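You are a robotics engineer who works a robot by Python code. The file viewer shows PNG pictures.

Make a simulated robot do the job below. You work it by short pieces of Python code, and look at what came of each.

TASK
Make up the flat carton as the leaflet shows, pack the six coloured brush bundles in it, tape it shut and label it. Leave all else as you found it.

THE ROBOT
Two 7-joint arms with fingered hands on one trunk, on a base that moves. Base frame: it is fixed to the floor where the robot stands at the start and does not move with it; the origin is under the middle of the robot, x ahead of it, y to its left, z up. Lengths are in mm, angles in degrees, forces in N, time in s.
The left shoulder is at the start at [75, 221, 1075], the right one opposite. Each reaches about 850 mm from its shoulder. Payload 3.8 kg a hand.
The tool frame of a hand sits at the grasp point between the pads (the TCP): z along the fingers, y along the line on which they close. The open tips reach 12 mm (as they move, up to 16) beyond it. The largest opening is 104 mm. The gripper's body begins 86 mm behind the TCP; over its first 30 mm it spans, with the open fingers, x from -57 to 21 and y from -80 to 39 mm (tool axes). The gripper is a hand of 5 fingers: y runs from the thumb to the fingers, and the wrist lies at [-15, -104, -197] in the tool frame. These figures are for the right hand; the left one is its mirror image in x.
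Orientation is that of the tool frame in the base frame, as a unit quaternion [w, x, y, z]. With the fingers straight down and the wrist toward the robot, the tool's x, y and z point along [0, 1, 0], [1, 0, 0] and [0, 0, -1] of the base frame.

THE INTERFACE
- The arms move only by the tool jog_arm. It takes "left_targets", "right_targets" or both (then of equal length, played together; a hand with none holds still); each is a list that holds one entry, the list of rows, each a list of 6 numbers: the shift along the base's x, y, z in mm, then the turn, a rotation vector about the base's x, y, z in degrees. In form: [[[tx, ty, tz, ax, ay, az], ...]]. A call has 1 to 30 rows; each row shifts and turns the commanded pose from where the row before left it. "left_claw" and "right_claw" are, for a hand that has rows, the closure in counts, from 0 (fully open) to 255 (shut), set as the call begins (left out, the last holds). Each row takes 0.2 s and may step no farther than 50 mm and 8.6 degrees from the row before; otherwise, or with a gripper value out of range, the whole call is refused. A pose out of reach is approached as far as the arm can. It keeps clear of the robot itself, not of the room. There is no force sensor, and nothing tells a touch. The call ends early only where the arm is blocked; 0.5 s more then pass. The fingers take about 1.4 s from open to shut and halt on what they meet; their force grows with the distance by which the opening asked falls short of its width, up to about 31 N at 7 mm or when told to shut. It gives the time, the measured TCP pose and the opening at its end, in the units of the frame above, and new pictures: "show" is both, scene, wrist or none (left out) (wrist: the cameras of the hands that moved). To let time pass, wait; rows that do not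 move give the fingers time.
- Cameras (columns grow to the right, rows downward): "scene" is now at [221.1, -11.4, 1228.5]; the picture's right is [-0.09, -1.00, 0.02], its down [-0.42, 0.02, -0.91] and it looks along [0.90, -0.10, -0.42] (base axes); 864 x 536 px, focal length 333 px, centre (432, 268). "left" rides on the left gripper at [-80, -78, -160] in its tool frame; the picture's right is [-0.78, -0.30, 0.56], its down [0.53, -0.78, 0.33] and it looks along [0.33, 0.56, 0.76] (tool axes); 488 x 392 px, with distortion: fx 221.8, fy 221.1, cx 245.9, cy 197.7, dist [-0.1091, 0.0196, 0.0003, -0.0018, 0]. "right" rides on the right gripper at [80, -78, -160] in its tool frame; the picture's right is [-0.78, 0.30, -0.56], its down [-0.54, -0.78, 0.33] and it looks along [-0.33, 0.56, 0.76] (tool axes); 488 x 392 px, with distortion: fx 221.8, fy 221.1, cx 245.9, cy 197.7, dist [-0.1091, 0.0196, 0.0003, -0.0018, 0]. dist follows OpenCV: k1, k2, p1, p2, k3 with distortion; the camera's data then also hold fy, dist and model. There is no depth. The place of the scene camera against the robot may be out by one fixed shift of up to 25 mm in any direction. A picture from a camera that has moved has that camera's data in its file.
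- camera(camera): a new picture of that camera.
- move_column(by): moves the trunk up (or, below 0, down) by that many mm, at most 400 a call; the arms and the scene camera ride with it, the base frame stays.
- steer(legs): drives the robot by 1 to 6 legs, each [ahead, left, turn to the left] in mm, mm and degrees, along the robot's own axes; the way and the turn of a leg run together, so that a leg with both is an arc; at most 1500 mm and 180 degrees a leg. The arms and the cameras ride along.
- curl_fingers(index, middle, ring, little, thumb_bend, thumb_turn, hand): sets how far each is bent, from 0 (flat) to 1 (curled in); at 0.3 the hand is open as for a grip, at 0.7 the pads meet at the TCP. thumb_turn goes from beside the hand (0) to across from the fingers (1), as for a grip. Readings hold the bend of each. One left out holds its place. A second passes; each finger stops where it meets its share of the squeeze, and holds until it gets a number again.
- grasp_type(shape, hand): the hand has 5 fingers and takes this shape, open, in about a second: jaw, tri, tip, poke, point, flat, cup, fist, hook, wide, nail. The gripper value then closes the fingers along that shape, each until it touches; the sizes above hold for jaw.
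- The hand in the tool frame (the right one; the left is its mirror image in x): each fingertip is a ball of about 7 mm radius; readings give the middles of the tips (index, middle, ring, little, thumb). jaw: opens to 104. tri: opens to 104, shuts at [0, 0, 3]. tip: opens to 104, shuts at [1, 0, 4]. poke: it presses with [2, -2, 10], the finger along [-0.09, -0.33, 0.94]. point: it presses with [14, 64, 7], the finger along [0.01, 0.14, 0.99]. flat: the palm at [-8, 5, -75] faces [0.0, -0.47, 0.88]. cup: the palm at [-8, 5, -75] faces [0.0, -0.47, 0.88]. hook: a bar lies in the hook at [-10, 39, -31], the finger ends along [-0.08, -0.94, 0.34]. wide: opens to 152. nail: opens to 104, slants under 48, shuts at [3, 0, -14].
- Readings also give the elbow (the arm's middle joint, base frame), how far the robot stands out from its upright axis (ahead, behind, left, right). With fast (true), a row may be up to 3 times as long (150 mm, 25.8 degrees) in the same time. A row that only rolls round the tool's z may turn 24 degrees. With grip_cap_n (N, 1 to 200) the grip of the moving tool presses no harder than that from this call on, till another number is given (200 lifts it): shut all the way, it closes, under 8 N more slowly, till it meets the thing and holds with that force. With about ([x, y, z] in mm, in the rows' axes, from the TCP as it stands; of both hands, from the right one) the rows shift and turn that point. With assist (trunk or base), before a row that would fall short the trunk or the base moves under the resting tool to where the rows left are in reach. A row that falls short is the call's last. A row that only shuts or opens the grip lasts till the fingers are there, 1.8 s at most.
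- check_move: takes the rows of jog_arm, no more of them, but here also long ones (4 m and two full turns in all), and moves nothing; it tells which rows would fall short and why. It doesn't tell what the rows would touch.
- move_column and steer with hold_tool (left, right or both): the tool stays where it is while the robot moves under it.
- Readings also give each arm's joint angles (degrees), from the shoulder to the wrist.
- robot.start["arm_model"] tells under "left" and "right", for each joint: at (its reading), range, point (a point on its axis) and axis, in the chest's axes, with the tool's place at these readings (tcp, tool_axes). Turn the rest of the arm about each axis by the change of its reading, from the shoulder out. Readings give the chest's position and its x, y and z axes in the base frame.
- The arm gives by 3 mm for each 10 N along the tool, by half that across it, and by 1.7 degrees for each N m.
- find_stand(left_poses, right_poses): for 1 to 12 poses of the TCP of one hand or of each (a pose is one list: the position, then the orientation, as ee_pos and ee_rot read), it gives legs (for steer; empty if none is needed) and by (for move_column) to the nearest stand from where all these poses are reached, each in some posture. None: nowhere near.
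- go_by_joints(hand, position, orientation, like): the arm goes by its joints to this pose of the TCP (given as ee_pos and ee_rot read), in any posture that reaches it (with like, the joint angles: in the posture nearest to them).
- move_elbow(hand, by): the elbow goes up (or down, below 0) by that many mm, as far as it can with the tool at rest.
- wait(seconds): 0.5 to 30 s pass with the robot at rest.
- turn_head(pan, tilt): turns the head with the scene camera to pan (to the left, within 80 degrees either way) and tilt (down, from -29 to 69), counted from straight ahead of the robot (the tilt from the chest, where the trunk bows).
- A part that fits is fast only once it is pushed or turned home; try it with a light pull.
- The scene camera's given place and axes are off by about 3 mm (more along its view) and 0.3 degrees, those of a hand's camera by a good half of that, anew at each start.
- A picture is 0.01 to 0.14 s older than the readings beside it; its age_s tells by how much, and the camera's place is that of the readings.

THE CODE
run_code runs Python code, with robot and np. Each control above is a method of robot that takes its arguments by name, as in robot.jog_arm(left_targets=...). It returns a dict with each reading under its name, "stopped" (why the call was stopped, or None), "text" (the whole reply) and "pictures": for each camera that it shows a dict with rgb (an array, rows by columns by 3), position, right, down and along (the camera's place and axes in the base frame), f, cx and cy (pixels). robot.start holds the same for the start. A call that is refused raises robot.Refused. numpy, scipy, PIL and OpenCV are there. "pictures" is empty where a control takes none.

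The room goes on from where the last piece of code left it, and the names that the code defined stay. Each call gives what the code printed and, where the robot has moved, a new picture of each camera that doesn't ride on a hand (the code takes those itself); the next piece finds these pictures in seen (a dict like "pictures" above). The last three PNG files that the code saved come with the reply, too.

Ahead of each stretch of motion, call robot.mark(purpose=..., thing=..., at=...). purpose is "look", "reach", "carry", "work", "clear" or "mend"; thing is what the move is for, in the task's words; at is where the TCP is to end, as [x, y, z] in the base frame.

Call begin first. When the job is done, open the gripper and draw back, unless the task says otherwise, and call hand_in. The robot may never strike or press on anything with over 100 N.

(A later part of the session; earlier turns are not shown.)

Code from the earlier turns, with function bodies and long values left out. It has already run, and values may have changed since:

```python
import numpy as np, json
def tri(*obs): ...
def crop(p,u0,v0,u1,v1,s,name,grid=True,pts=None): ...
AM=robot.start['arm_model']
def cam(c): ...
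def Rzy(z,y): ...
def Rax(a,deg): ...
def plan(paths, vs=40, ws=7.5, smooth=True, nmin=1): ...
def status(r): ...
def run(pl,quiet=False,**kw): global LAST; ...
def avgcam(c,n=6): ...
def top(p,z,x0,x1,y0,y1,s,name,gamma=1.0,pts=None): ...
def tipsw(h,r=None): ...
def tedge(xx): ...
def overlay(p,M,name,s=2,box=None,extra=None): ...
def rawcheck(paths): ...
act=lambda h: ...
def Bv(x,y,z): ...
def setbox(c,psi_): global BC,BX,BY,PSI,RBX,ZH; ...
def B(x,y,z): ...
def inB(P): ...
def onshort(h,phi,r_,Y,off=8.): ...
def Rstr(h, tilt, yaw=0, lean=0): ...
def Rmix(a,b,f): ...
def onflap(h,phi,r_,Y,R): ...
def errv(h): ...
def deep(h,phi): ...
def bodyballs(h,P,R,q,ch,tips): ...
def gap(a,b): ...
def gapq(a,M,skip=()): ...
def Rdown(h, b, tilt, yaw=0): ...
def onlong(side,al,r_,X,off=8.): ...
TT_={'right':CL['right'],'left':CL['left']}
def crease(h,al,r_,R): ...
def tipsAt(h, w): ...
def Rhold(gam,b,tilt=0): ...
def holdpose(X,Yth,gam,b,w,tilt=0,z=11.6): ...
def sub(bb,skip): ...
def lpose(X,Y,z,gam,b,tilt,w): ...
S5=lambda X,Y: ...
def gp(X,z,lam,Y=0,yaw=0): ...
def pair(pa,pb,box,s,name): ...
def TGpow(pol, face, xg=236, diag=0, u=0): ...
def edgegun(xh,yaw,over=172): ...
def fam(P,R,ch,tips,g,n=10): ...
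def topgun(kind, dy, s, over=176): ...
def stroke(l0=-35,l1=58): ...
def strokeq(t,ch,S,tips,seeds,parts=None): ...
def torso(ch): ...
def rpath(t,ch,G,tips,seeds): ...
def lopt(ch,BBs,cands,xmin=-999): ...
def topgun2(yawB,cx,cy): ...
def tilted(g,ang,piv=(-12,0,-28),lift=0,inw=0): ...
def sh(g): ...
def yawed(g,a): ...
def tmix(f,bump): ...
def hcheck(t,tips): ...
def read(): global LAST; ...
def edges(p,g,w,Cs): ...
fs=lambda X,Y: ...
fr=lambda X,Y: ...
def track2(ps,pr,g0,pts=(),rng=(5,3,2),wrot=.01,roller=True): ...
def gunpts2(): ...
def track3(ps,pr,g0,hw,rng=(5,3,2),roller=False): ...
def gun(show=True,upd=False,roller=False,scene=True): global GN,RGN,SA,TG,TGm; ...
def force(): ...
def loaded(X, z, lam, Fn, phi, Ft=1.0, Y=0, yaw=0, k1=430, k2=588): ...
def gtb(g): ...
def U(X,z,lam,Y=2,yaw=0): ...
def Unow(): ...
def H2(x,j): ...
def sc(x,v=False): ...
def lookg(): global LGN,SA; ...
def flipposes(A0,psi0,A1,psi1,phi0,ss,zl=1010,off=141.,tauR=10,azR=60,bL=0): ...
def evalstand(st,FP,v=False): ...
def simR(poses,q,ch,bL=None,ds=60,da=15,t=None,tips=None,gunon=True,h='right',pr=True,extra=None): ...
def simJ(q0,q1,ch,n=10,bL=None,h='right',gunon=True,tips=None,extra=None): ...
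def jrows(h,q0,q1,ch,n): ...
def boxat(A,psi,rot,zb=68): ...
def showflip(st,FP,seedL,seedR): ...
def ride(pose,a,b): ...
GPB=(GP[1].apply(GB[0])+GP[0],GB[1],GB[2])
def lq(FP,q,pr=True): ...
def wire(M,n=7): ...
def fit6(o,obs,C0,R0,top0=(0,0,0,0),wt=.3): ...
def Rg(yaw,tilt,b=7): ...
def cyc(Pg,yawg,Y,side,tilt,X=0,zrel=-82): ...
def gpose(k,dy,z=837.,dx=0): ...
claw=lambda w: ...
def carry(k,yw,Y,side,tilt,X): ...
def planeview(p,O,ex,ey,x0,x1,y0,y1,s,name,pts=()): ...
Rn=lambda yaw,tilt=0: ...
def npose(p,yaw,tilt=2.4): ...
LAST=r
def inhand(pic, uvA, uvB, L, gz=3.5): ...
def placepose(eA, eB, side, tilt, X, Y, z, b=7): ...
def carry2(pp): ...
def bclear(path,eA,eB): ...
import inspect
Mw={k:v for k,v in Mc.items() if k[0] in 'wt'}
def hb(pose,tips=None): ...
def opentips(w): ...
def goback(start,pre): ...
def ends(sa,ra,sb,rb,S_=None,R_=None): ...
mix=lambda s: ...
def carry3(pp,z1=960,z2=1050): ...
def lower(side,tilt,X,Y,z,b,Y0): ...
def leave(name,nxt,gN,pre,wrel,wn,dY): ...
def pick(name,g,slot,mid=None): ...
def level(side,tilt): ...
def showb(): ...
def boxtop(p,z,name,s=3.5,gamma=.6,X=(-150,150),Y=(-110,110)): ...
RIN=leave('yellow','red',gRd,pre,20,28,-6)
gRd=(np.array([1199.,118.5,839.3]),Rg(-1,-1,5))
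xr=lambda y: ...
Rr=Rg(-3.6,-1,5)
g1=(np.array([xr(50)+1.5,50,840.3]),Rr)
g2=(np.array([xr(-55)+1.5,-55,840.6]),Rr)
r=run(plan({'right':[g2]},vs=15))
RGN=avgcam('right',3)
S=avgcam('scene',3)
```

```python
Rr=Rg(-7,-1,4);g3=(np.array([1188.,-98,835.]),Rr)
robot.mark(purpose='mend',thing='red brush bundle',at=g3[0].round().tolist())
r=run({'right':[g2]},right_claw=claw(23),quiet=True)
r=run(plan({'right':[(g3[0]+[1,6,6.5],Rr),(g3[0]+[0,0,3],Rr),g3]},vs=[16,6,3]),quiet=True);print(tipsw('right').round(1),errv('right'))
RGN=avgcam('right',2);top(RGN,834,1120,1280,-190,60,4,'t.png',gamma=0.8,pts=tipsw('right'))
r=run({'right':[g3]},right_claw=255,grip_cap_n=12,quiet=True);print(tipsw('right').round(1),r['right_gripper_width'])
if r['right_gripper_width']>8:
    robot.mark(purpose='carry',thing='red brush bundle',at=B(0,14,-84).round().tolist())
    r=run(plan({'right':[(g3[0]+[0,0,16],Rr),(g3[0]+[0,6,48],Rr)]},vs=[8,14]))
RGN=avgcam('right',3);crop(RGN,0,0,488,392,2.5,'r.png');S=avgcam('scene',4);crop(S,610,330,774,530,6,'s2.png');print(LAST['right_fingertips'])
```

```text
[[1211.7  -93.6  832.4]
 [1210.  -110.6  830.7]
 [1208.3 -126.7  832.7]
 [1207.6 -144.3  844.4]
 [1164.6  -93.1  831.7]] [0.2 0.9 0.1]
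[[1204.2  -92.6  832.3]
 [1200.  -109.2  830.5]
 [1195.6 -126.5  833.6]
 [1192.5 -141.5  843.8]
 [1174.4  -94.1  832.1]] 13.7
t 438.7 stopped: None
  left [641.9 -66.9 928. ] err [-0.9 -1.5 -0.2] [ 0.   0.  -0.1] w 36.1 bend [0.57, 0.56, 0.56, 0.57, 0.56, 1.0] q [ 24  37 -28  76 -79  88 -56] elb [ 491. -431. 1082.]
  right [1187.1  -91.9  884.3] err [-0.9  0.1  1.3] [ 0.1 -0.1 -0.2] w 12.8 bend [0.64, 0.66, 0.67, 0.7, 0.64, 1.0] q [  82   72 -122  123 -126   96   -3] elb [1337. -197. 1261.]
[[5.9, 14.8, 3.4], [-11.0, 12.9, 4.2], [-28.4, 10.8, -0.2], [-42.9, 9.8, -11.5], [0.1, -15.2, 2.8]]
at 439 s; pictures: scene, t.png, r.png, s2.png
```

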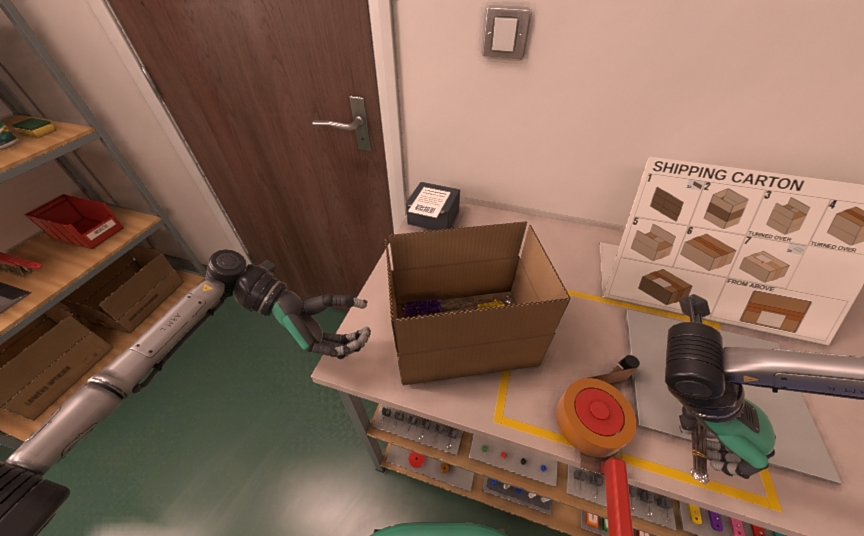

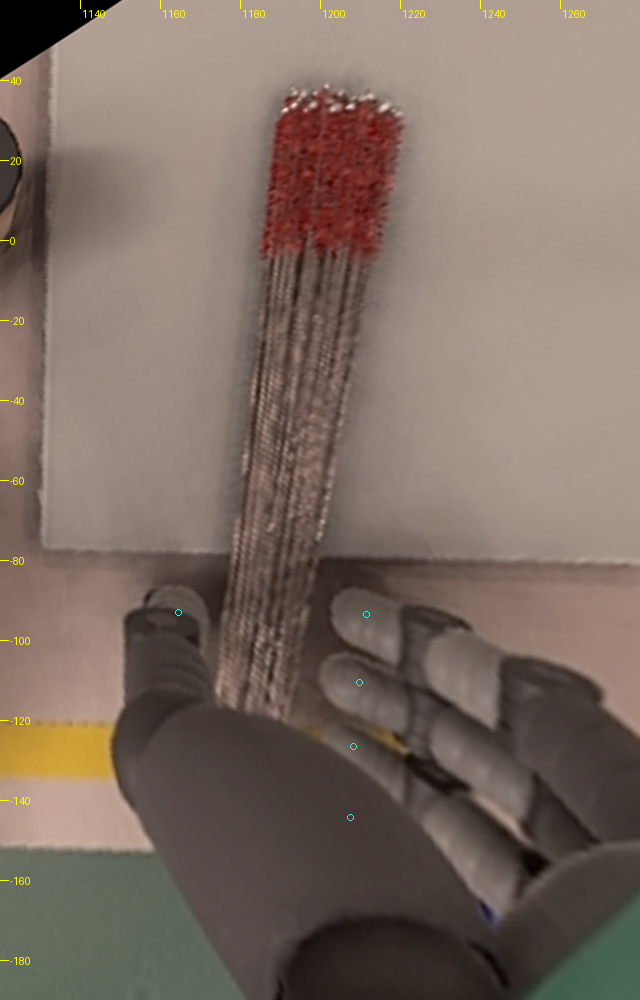

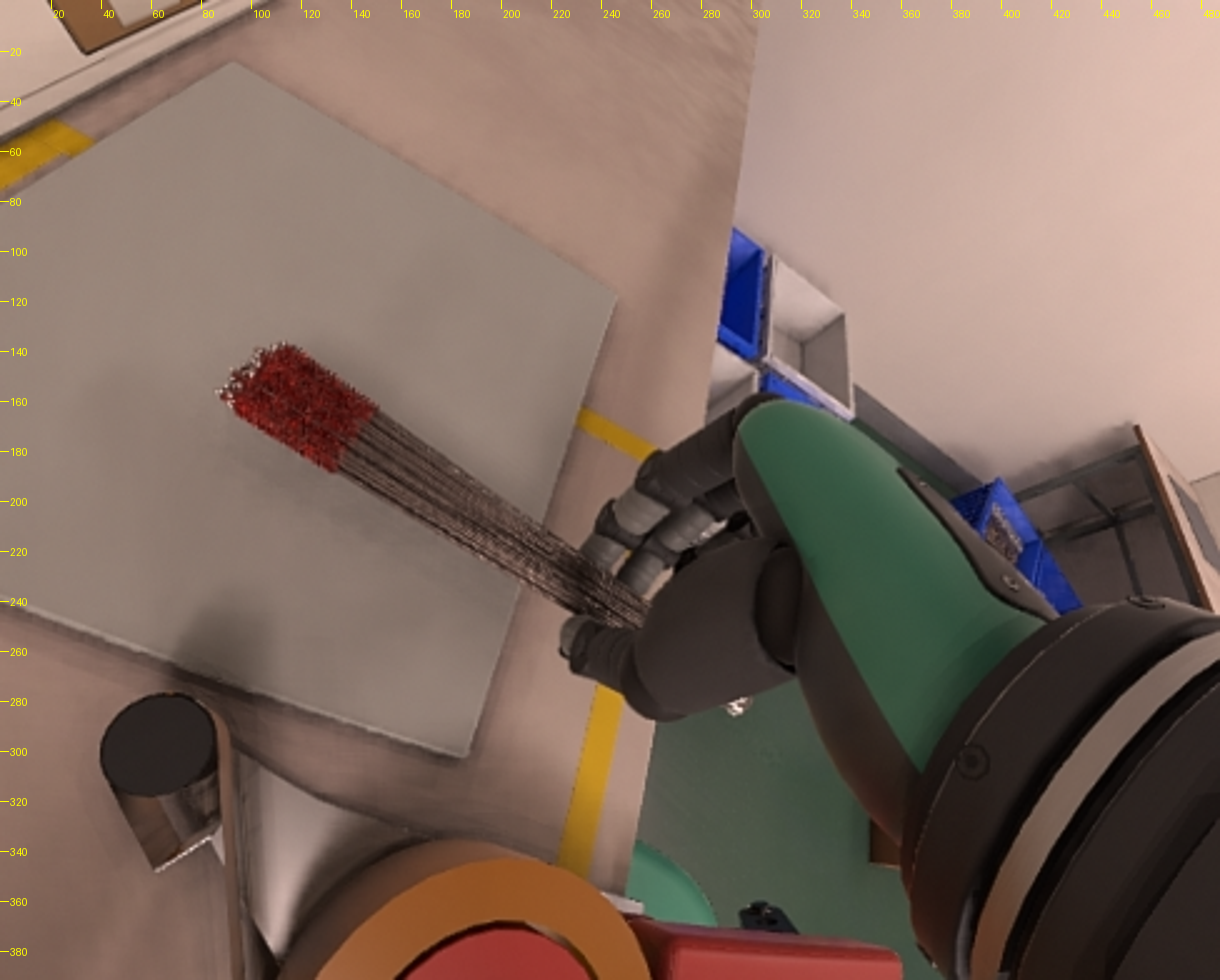

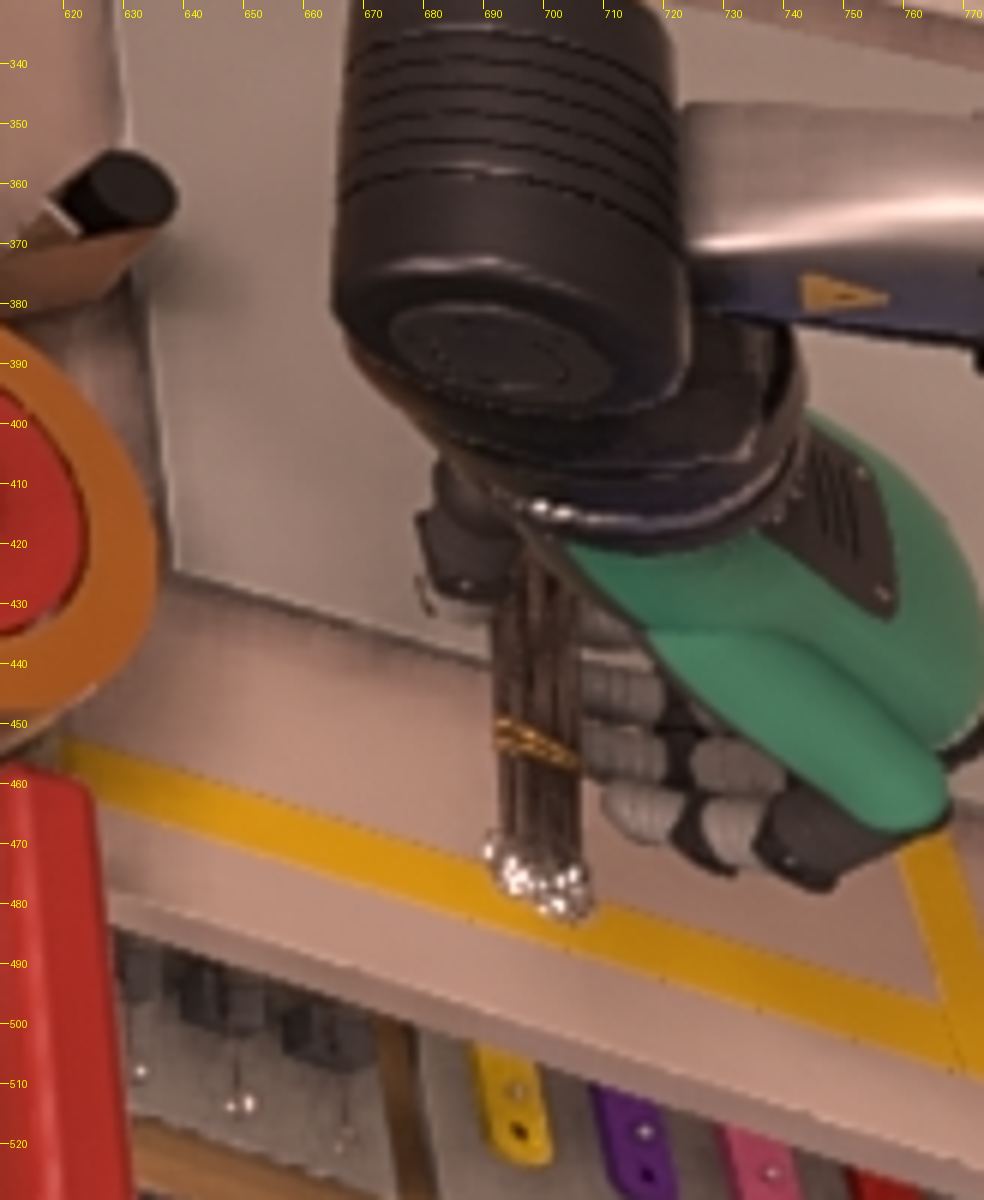

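```python
Pa,Ra=act('right');Lp,rr=tri((S,699,481),(RGN,300,280));print(Lp,rr,Ra.inv().apply(Lp-Pa))
eA,eB=inhand(RGN,(98,146.5),(300,280),205,gz=2);print(eA,eB)
for side,Y,tilts in ((-1,14,(10,14,18)),(1,13,(14,18,22))):
  b=level(side,14)
  for tilt in tilts:
    for X in (-10,0):
      p1=placepose(eA,eB,side,tilt,X,Y,-82,b);print(side,b,tilt,inB(p1[1].apply([eA,eB])+p1[0]).round().tolist(),'tips',inB(p1[1].apply(np.array(LAST['right_fingertips']))+p1[0]).round().tolist(),gapq(hb(p1),Mw),gapq(hb(p1,opentips(19)),Mw))
```

```text
[1171.5 -161.8  883.7] [0.1, 0.1] [-71.1  -6.7  -4.6]
[133.7   9.2   9.6] [-71.5  -6.5  -4.4]
-1 5.0 10 [[-113.0, 14.0, -81.0], [93.0, 14.0, -83.0]] tips [[14.0, 29.0, -87.0], [31.0, 28.0, -89.0], [49.0, 28.0, -86.0], [64.0, 29.0, -76.0], [22.0, -0.0, -82.0]] (4, 'wrist', 't0') (4, 'wrist', 't0')
-1 5.0 10 [[-103.0, 14.0, -81.0], [103.0, 14.0, -83.0]] tips [[24.0, 29.0, -87.0], [41.0, 28.0, -89.0], [59.0, 28.0, -86.0], [74.0, 29.0, -76.0], [32.0, -0.0, -82.0]] (4, 'wrist', 't0') (4, 'wrist', 't0')
-1 5.0 14 [[-113.0, 14.0, -82.0], [93.0, 14.0, -82.0]] tips [[14.0, 28.0, -88.0], [31.0, 27.0, -90.0], [49.0, 27.0, -87.0], [64.0, 30.0, -77.0], [22.0, -0.0, -81.0]] (14, 'f1', 'w2') (11, 'f1', 'w2')
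-1 5.0 14 [[-103.0, 14.0, -82.0], [103.0, 14.0, -82.0]] tips [[24.0, 28.0, -88.0], [41.0, 27.0, -90.0], [59.0, 27.0, -87.0], [74.0, 30.0, -77.0], [32.0, -0.0, -81.0]] (14, 'f1', 'w2') (11, 'f1', 'w2')
-1 5.0 18 [[-113.0, 14.0, -83.0], [93.0, 14.0, -81.0]] tips [[14.0, 28.0, -89.0], [31.0, 27.0, -91.0], [49.0, 27.0, -87.0], [64.0, 30.0, -77.0], [22.0, -0.0, -80.0]] (12, 'f1', 'w2') (9, 'f1', 'w2')
-1 5.0 18 [[-103.0, 14.0, -83.0], [103.0, 14.0, -81.0]] tips [[24.0, 28.0, -89.0], [41.0, 27.0, -91.0], [59.0, 27.0, -87.0], [74.0, 30.0, -77.0], [32.0, -0.0, -80.0]] (12, 'f1', 'w2') (9, 'f1', 'w2')
1 5.0 14 [[93.0, 13.0, -82.0], [-113.0, 13.0, -82.0]] tips [[-34.0, -1.0, -88.0], [-51.0, -0.0, -90.0], [-69.0, -0.0, -87.0], [-84.0, -3.0, -77.0], [-42.0, 27.0, -81.0]] (1, 'wrist', 't2') (1, 'wrist', 't2')
1 5.0 14 [[103.0, 13.0, -82.0], [-103.0, 13.0, -82.0]] tips [[-24.0, -1.0, -88.0], [-41.0, -0.0, -90.0], [-59.0, -0.0, -87.0], [-74.0, -3.0, -77.0], [-32.0, 27.0, -81.0]] (1, 'wrist', 't2') (1, 'wrist', 't2')
1 5.0 18 [[93.0, 13.0, -83.0], [-113.0, 13.0, -81.0]] tips [[-34.0, -1.0, -89.0], [-51.0, 0.0, -91.0], [-69.0, 0.0, -87.0], [-84.0, -3.0, -77.0], [-42.0, 27.0, -80.0]] (13, 'wrist', 't2') (13, 'wrist', 't2')
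1 5.0 18 [[103.0, 13.0, -83.0], [-103.0, 13.0, -81.0]] tips [[-24.0, -1.0, -89.0], [-41.0, 0.0, -91.0], [-59.0, 0.0, -87.0], [-74.0, -3.0, -77.0], [-32.0, 27.0, -80.0]] (13, 'wrist', 't2') (13, 'wrist', 't2')
1 5.0 22 [[93.0, 13.0, -83.0], [-113.0, 13.0, -81.0]] tips [[-34.0, -0.0, -90.0], [-51.0, 1.0, -91.0], [-69.0, 1.0, -88.0], [-84.0, -3.0, -78.0], [-42.0, 27.0, -78.0]] (20, 'cuff', 't3') (20, 'cuff', 't3')
1 5.0 22 [[103.0, 13.0, -83.0], [-103.0, 13.0, -81.0]] tips [[-24.0, -0.0, -90.0], [-41.0, 1.0, -91.0], [-59.0, 1.0, -88.0], [-74.0, -3.0, -78.0], [-32.0, 27.0, -78.0]] (26, 'wrist', 't2') (26, 'wrist', 't2')
at 439 s; pictures: none, as the robot has not moved
```

```python
b=5;pp=placepose(eA,eB,-1,15,-12,12,128,b);pl=plan({'right':carry3(pp,975,1055)},vs=[24,36,36,28],ws=7)
c_=bclear(pl['right'],eA,eB);print(c_,min(gapq(hb(p_),Mw) for p_ in pl['right']),len(pl['right']))
t_=rawcheck(pl);print(t_)
assert c_[0]>8 and 'every row' in t_
r=run(pl);RC=avgcam('right',3);S=avgcam('scene',3);showb()
```

```text
(9, 'b', 't1') (40, 'f0', 't0') 22
every row is in reach

t 443.7 stopped: None
  left [641.8 -66.8 927.9] err [-1.  -1.4 -0.3] [ 0.   0.  -0.1] w 36.1 bend [0.57, 0.56, 0.56, 0.57, 0.56, 1.0] q [ 24  37 -28  75 -80  88 -56] elb [ 494. -430. 1084.]
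  right [ 821.    42.2 1059.3] err [ 0.2  1.2 -0.2] [-0.   0.1 -0.2] w 12.9 bend [0.64, 0.65, 0.67, 0.7, 0.64, 1.0] q [  97   36 -101   97 -101   64 -126] elb [1182.  -95. 1319.]
at 444 s; pictures: scene, r.png, s2.png
```

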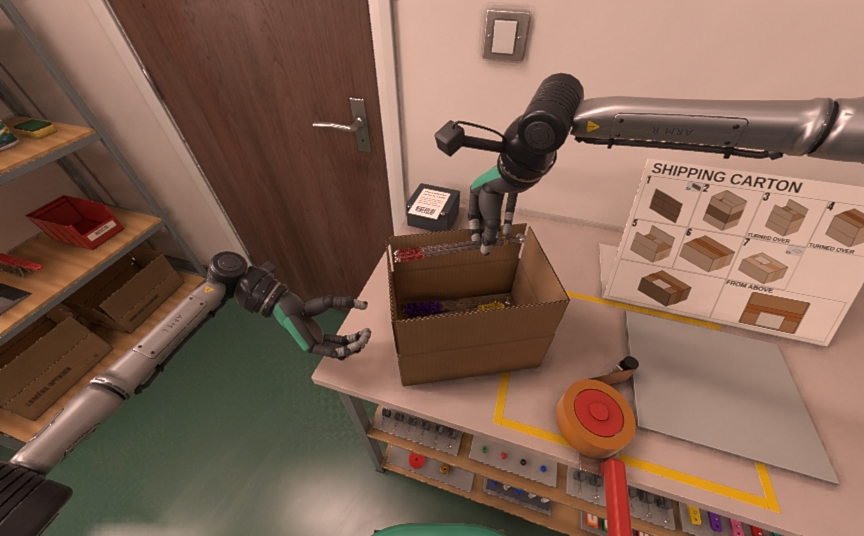

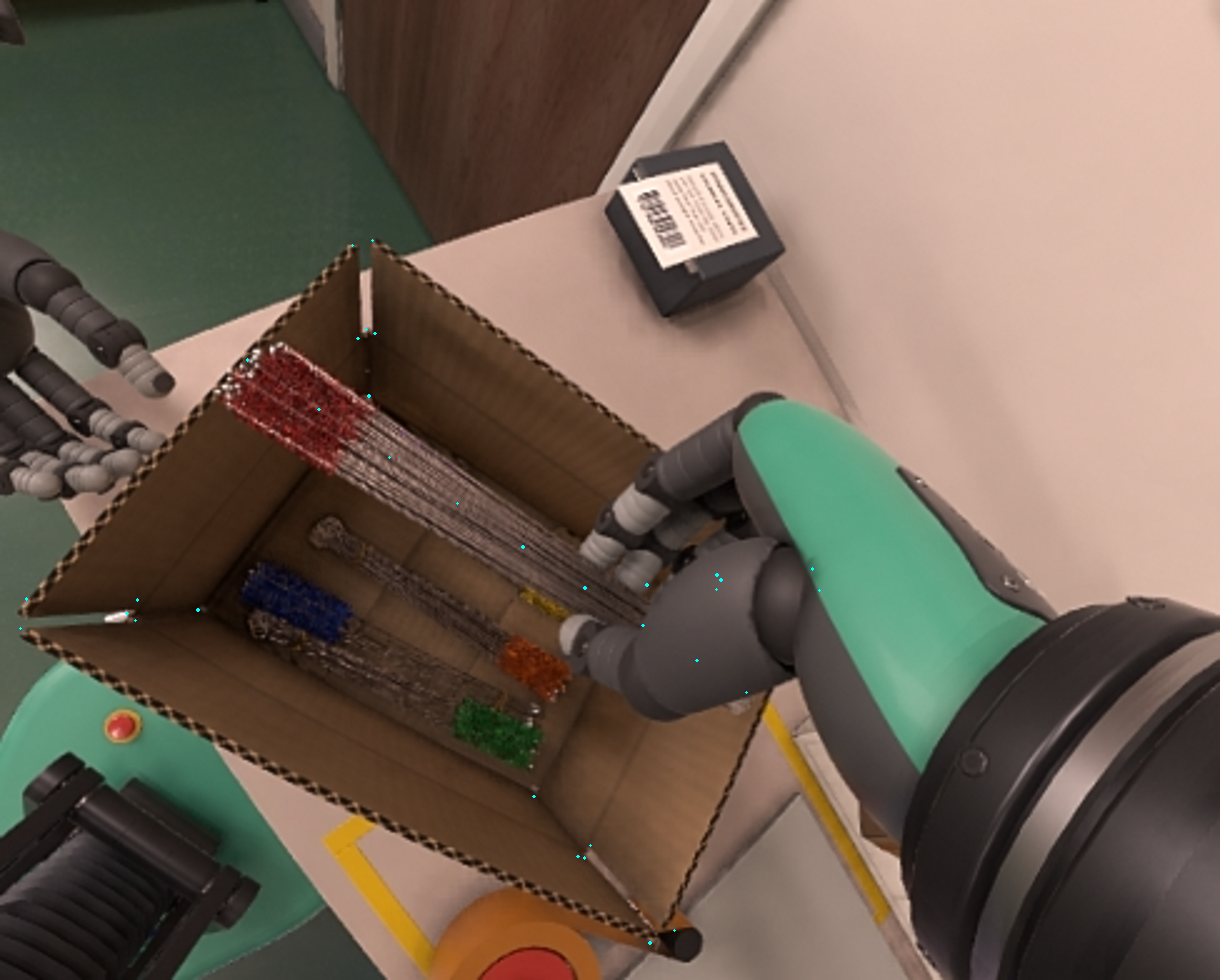

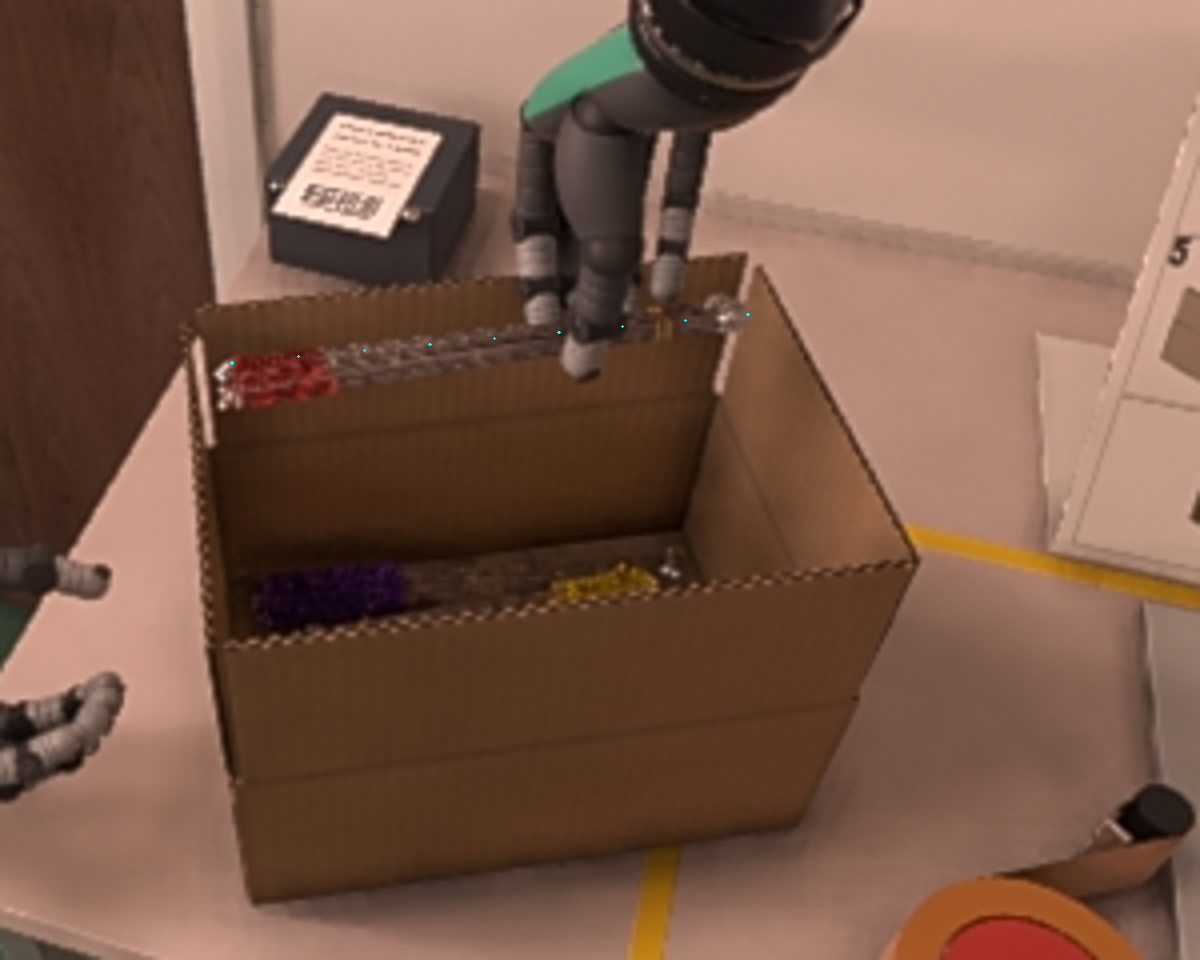

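```python
eA,eB=ends((394.5,256),(98,147),(516,238),(300,280),S,RC);Pa,Ra=act('right');print(inB(Ra.apply([eA,eB])+Pa))
b=level(-1,15);print(b)
pl=lower(-1,15,-13,14,-80,b,12)
robot.mark(purpose='carry',thing='red brush bundle',at=pl['right'][-1][0].round().tolist())
r=run(pl);print(tipsw('right')[:,2]);RC=cam('right');boxtop(RC,840,'b1.png')
assert not r['stopped'] and np.abs(errv('right')).max()<6
RIN=leave('red',None,None,None,19,0,-4);boxtop(RIN,834,'in.png')
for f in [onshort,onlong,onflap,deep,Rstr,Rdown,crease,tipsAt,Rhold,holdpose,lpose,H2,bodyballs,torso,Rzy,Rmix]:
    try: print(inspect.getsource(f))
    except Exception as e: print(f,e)
```

```text
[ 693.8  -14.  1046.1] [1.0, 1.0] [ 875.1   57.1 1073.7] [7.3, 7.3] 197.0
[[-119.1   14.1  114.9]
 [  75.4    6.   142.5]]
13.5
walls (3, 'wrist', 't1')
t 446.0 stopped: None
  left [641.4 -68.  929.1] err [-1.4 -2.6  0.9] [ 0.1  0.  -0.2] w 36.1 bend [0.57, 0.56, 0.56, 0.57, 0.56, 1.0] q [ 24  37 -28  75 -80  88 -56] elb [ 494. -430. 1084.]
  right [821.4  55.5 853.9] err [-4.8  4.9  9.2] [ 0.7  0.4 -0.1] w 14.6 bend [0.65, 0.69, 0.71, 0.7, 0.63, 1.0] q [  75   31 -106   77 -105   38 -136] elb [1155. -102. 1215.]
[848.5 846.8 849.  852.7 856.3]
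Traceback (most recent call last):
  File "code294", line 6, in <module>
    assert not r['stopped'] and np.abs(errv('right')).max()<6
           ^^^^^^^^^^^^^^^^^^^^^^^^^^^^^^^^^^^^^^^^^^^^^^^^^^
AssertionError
at 446 s; pictures: scene, b1.png
```

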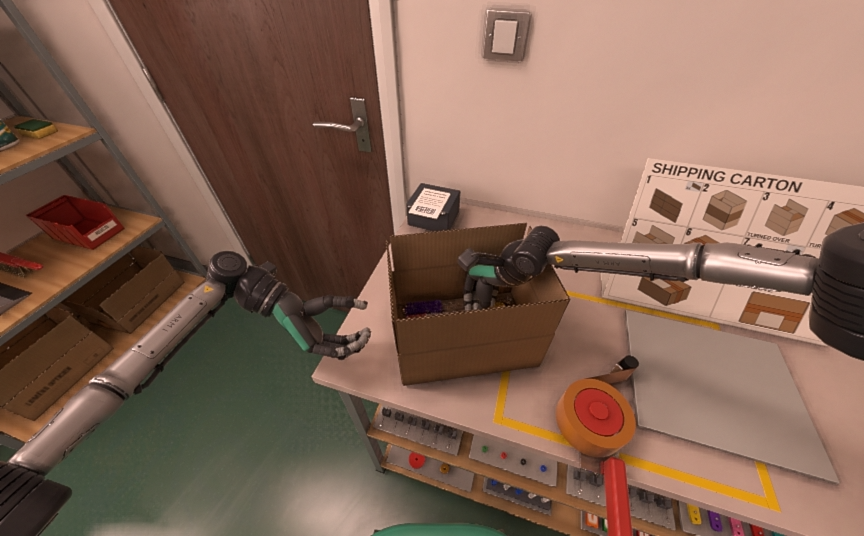

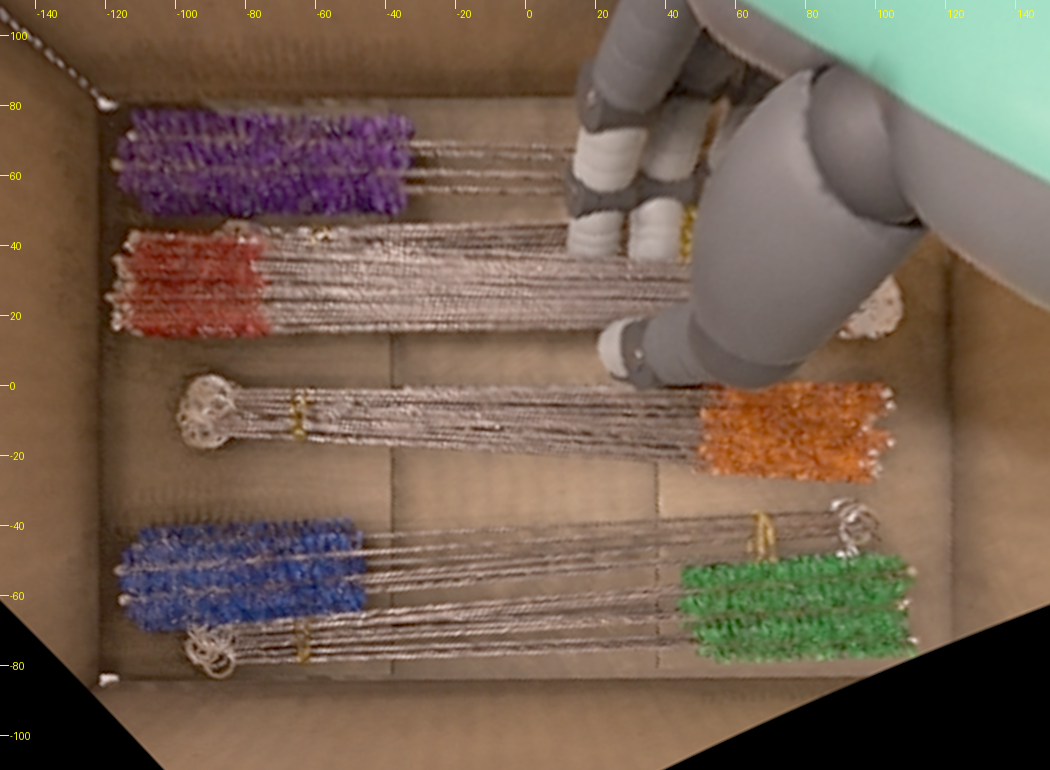

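```python
Pa,Ra=act('right');eA0,eB0=np.array([133.7,9.2,17.]),np.array([-71.5,-6.5,-4.4])
print(inB(Ra.apply([eA0,eB0])+Pa).round(),inB(tipsw('right')).round(),gapq(hb((Pa,Ra)),Mw))
for dY,dt in ((-10,0),(-10,3),(-10,5)):
    tg=(Pa+Bv(-3,dY,1.5),Rax(BX,-dt)*Ra);print(dY,dt,gapq(hb(tg),Mw),gapq(hb(tg,opentips(19)),Mw),gapq(sub(hb(tg),['wrist']),Mw),inB(tg[1].apply([eA0,eB0])+tg[0]).round().tolist())
```

```text
[[-109.   18.  -66.]
 [  97.   28.  -88.]] [[ 17.  37. -83.]
 [ 35.  38. -84.]
 [ 51.  36. -82.]
 [ 68.  43. -79.]
 [ 25.   9. -75.]] (2, 'f1', 'w2')
-10 0 (12, 'f1', 'w2') (9, 'f1', 'w2') (12, 'f1', 'w2') [[-112.0, 8.0, -64.0], [94.0, 18.0, -86.0]]
-10 3 (10, 'f1', 'w2') (8, 'f1', 'w2') (10, 'f1', 'w2') [[-112.0, 9.0, -64.0], [94.0, 17.0, -86.0]]
-10 5 (9, 'f1', 'w2') (7, 'f1', 'w2') (9, 'f1', 'w2') [[-112.0, 9.0, -63.0], [94.0, 17.0, -86.0]]
at 446 s; pictures: none, as the robot has not moved
```

```python
eA,eB=eA0,eB0;b=level(-1,15);tg=placepose(eA,eB,-1,15,-10,13,-78,b);print(b,gapq(hb(tg),Mw),inB(tg[1].apply(np.array(LAST['right_fingertips']))+tg[0]).round().tolist())
robot.mark(purpose='mend',thing='red brush bundle',at=tg[0].round().tolist())
r=run(plan({'right':[(Pa+Bv(0,-4,2),Rmix(Ra,tg[1],.4)),tg]},vs=[9,8],ws=3))
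RC=cam('right');boxtop(RC,850,'b1.png')
```

```text
7.0 (14, 'f1', 'w2') [[14.0, 26.0, -82.0], [32.0, 26.0, -81.0], [48.0, 23.0, -77.0], [65.0, 29.0, -72.0], [20.0, -3.0, -73.0]]
t 447.1 stopped: None
  left [641.7 -67.1 929.6] err [-1.1 -1.7  1.4] [ 0.1  0.  -0.2] w 36.1 bend [0.57, 0.56, 0.56, 0.57, 0.56, 1.0] q [ 24  37 -27  75 -80  88 -56] elb [ 494. -430. 1084.]
  right [822.4  45.6 857.1] err [0.1 2.1 1.1] [ 0.2  0.4 -0.2] w 14.1 bend [0.65, 0.65, 0.66, 0.69, 0.63, 1.0] q [  77   29 -109   82 -116   44 -123] elb [1150.  -97. 1224.]
at 447 s; pictures: scene, b1.png
```

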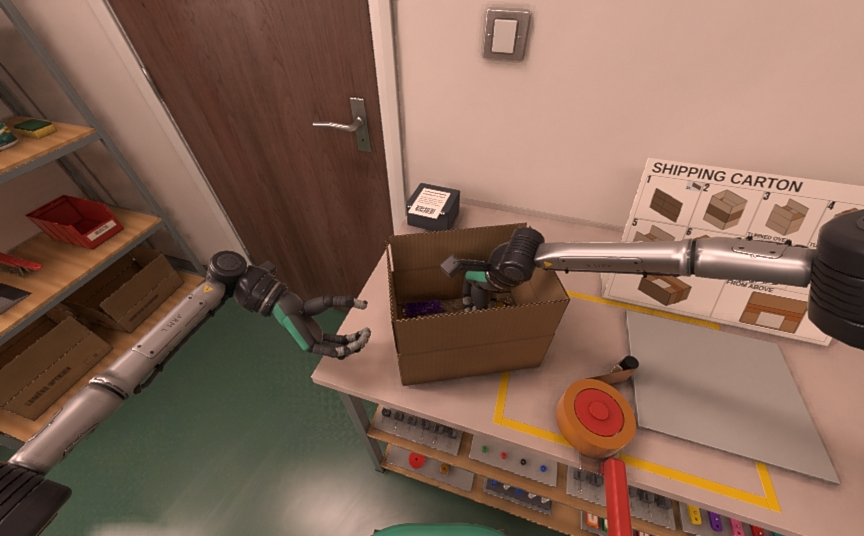

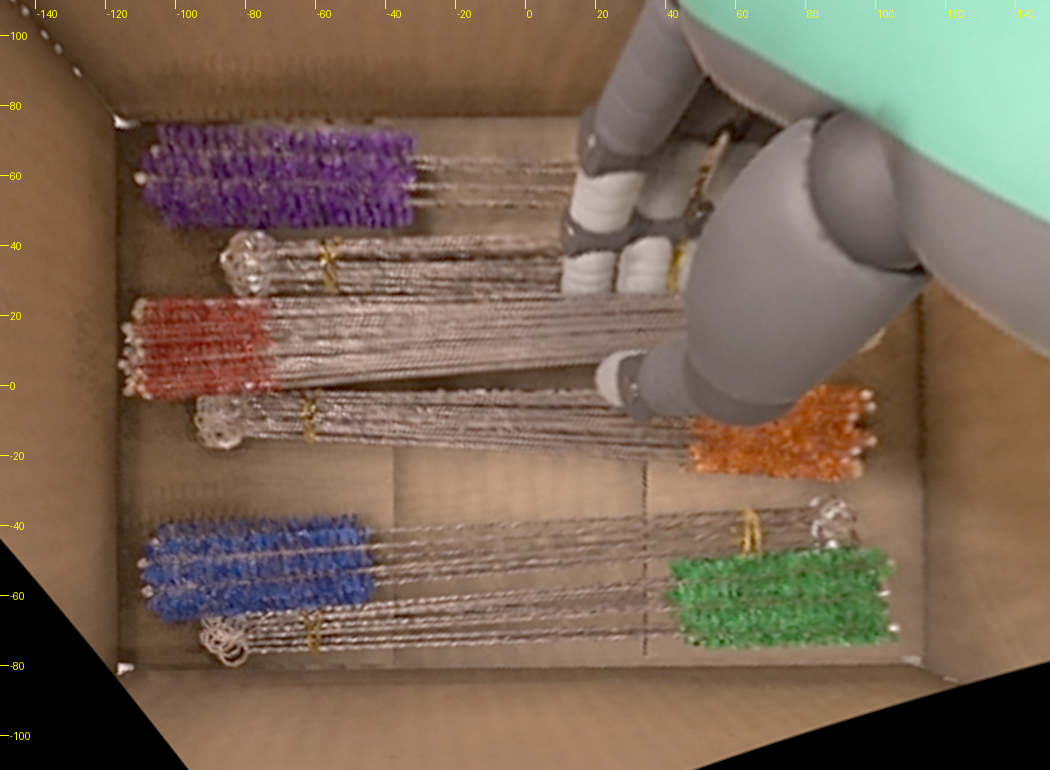

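```python
RIN=leave('red',None,None,None,19,0,-4);boxtop(avgcam('right',3),834,'in.png');status(LAST)
```

```text
leave (11, 'f1', 'w2') every row is in reach

t 450.6 stopped: None
  left [641.9 -67.1 929.5] err [-0.9 -1.7  1.3] [ 0.1  0.  -0.2] w 36.1 bend [0.57, 0.56, 0.56, 0.57, 0.56, 1.0] q [ 24  37 -28  75 -80  88 -56] elb [ 492. -431. 1089.]
  right [ 823.2   40.2 1050. ] err [-0.7  0.4  0. ] [-0.1  0.6 -0.2] w 23.3 bend [0.61, 0.6, 0.6, 0.61, 0.61, 1.0] q [  95   38 -100   98 -102   62 -125] elb [1190.  -97. 1312.]
at 451 s; pictures: scene, in.png
```

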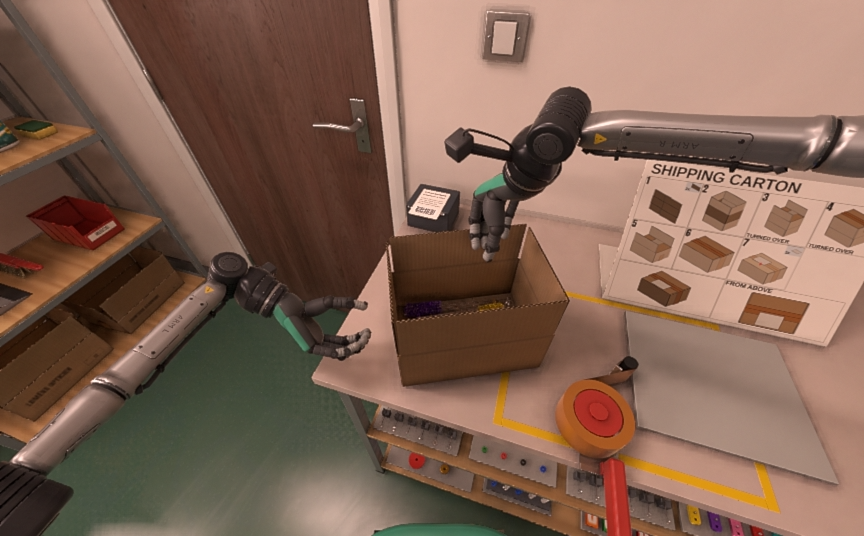

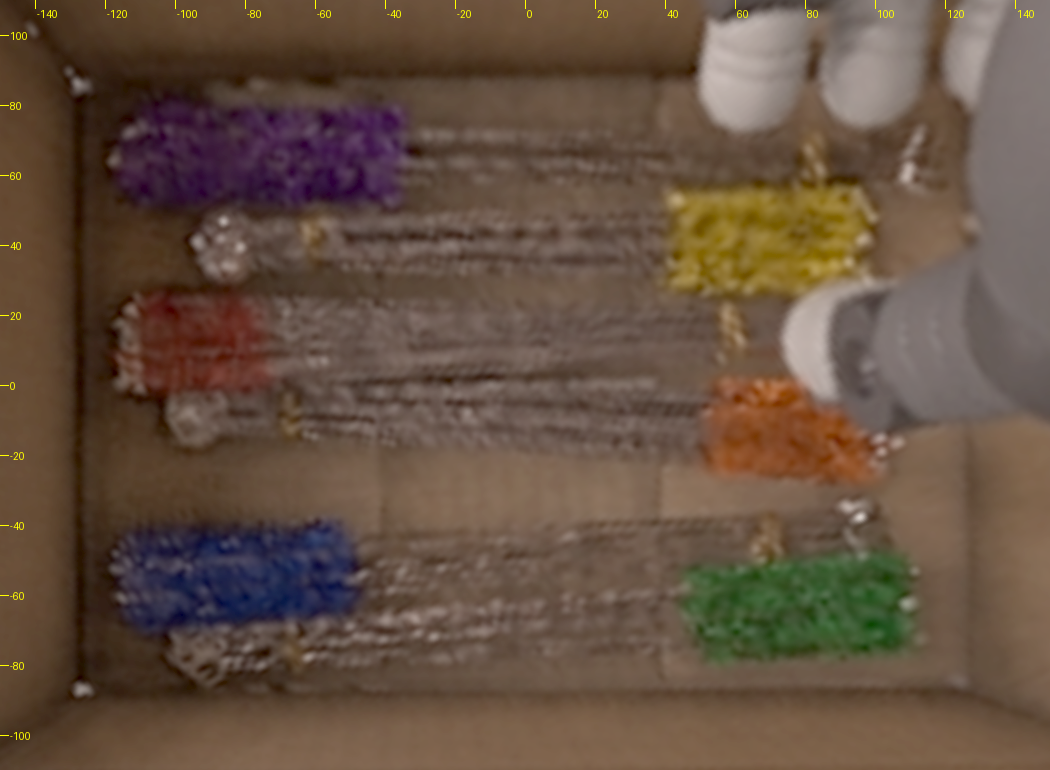

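```python
import linecache
ks=sorted([k for k in linecache.cache if 'code' in k and k.replace('code','').isdigit()],key=lambda k:int(k[4:]))
print(len(ks),ks[:3],ks[-3:])
SRC={int(k[4:]):''.join(linecache.cache[k][2]) for k in ks}
for n,s in SRC.items():
    tags=[t for t in ('deep(','onflap(','crease(','holdpose(','onlong(','onshort(','lpose(','H2(','loaded(','steer(','move_column(','curl_fingers','grasp_type') if t in s]
    if 'run(' in s or 'steer(' in s or 'curl_f' in s:
        import re
        print(n,len(s),tags,re.findall(r"purpose='(\w+)',thing='([^']*)'",s))
```

```text
299 ['code0', 'code1', 'code2'] ['code296', 'code297', 'code298']
5 285 ['steer(', 'move_column('] []
6 695 ['steer('] []
15 5063 [] []
17 491 ['steer(', 'move_column('] []
18 453 [] []
21 521 ['grasp_type'] []
24 466 [] []
25 522 [] []
26 415 [] []
29 504 [] []
30 462 [] []
32 618 [] []
34 313 [] []
36 420 ['steer(', 'move_column(', 'grasp_type'] []
37 403 [] []
38 630 [] []
41 522 [] []
43 601 [] []
44 370 [] []
46 478 [] []
48 525 [] []
49 539 [] []
51 449 [] []
52 1082 [] []
53 468 [] []
54 366 [] []
55 883 [] []
58 646 [] []
60 567 [] []
62 437 ['curl_fingers'] []
63 1263 [] []
64 551 [] []
67 454 [] [('work', 'carton')]
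69 343 [] [('work', 'carton')]
70 340 [] [('work', 'carton')]
71 327 [] [('work', 'carton')]
77 691 [] [('reach', 'carton')]
78 487 [] [('reach', 'carton')]
79 699 [] []
80 540 [] [('mend', 'carton')]
84 564 [] [('mend', 'carton')]
85 401 [] []
88 533 ['grasp_type'] [('reach', 'carton')]
89 870 [] [('reach', 'carton')]
90 920 [] [('carry', 'carton')]
91 714 [] []
92 429 [] []
94 719 [] []
96 321 [] [('work', 'carton short flaps')]
100 225 [] []
102 612 ['onflap('] [('work', 'carton short flaps')]
103 551 ['onflap('] []
104 415 ['onflap('] [('work', 'carton short flaps')]
106 600 ['onflap('] [('work', 'carton short flaps')]
107 1433 ['deep(', 'onflap('] [('work', 'carton short flaps')]
108 352 ['deep('] [('clear', 'carton short flaps')]
117 361 [] [('reach', 'carton long flaps')]
118 554 ['crease('] [('work', 'carton long flaps')]
121 174 [] []
133 488 ['lpose('] [('work', 'carton long flaps')]
134 379 ['lpose('] [('work', 'carton long flaps')]
138 640 ['steer('] [('reach', 'tape gun')]
141 590 [] []
142 405 [] []
146 454 [] [('carry', 'tape gun')]
148 2667 ['steer(', 'move_column('] []
152 309 [] [('carry', 'tape gun')]
154 453 [] [('work', 'tape')]
156 383 [] [('mend', 'tape')]
157 1236 [] [('work', 'tape')]
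159 382 [] [('mend', 'tape')]
166 680 ['steer('] [('mend', 'tape gun')]
169 513 [] []
171 454 [] []
172 420 [] []
174 286 [] [('reach', 'tape gun')]
175 373 ['curl_fingers'] []
177 383 ['curl_fingers'] []
178 372 ['curl_fingers'] []
179 204 ['curl_fingers'] []
182 1497 [] [('carry', 'tape gun')]
184 2121 [] []
185 578 [] [('work', 'tape')]
186 210 [] []
188 1138 ['loaded('] [('work', 'tape')]
189 428 [] []
190 429 [] []
195 339 [] [('mend', 'tape gun')]
197 319 [] [('work', 'tape on the bottom seam')]
198 266 [] [('mend', 'tape on the bottom seam')]
199 248 [] [('mend', 'tape on the bottom seam')]
204 304 [] [('reach', 'carton (steady it)')]
205 604 [] [('work', 'carton (steady it)')]
206 366 [] [('work', 'tape on the bottom seam')]
208 446 [] [('work', 'tape on the bottom seam')]
209 618 ['loaded('] [('work', 'tape tail on the end wall')]
210 416 ['loaded('] [('work', 'tape tail on the end wall')]
211 225 ['loaded('] [('work', 'cut the tape')]
212 209 [] [('clear', 'tape gun')]
219 442 [] [('carry', 'tape gun')]
222 281 [] []
224 751 [] [('carry', 'tape gun')]
228 416 [] [('clear', 'tape gun')]
229 575 [] [('reach', 'carton')]
230 431 ['steer(', 'grasp_type'] [('reach', 'carton')]
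232 673 [] [('reach', 'carton')]
235 435 [] [('reach', 'carton')]
236 546 [] [('work', 'turn the carton over')]
237 243 [] []
241 553 [] [('carry', 'carton')]
242 414 [] [('clear', 'carton')]
245 877 ['grasp_type'] [('reach', 'red brush bundle')]
249 854 [] [('reach', 'red brush bundle')]
250 740 [] [('carry', 'red brush bundle')]
252 401 [] [('mend', 'red brush bundle')]
254 414 [] [('carry', 'red brush bundle')]
255 494 ['grasp_type'] [('mend', 'red brush bundle')]
256 579 [] [('carry', 'red brush bundle')]
258 465 ['grasp_type'] [('reach', 'purple brush bundle')]
259 509 [] [('carry', 'purple brush bundle')]
260 1751 [] []
265 361 [] [('carry', 'purple brush bundle')]
269 582 [] [('clear', 'purple brush bundle'), ('reach', 'green brush bundle')]
270 521 [] [('reach', 'green brush bundle'), ('carry', 'green brush bundle')]
274 237 [] []
275 1604 [] [('carry', 'green brush bundle')]
276 795 [] []
277 1007 [] []
279 499 [] [('carry', 'blue brush bundle')]
280 873 [] [('reach', 'orange brush bundle'), ('carry', 'orange brush bundle')]
282 322 [] []
283 524 [] [('carry', 'orange brush bundle')]
286 577 [] []
287 682 [] [('carry', 'yellow brush bundle')]
290 749 [] [('mend', 'red brush bundle')]
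291 868 [] [('mend', 'red brush bundle'), ('carry', 'red brush bundle')]
293 324 [] []
294 645 [] [('carry', 'red brush bundle')]
296 362 [] [('mend', 'red brush bundle')]
298 566 ['deep(', 'onflap(', 'crease(', 'holdpose(', 'onlong(', 'onshort(', 'lpose(', 'H2(', 'loaded(', 'steer(', 'move_column(', 'curl_fingers', 'grasp_type'] []
at 451 s; pictures: none, as the robot has not moved
```

```python
print(np.array(AM['right']['range']).tolist())
o={c:avgcam(c,3) for c in('scene','right','left')}
overlay(o['scene'],Mw,'s.png',4,(300,170,620,410));overlay(o['right'],Mw,'r.png',2.4);overlay(o['left'],Mw,'l.png',2)
print(TT_['left'],TT_['right'],inB(tipsw('left')).round())
```

```text
[[-66.0, 170.0], [-23.0, 147.0], [-147.0, 147.0], [2.0, 144.0], [-164.0, 164.0], [-115.0, 115.0], [-172.0, 172.0]]
[[ -5.4  11.5   3.4]
 [ 10.7   9.8   3.9]
 [ 27.3  12.4   0.2]
 [ 42.9  13.1 -11.5]
 [  0.  -10.9   3.1]] [[  6.1  10.    3.9]
 [-10.7   9.7   3.6]
 [-26.2  11.5  -0.4]
 [-42.6  11.7 -12.2]
 [  0.4 -10.9   3.2]] [[-184.  -22.  -26.]
 [-184.  -36.  -17.]
 [-188.  -50.   -9.]
 [-199.  -64.   -1.]
 [-185.    1.   20.]]
at 451 s; pictures: s.png, r.png, l.png
```

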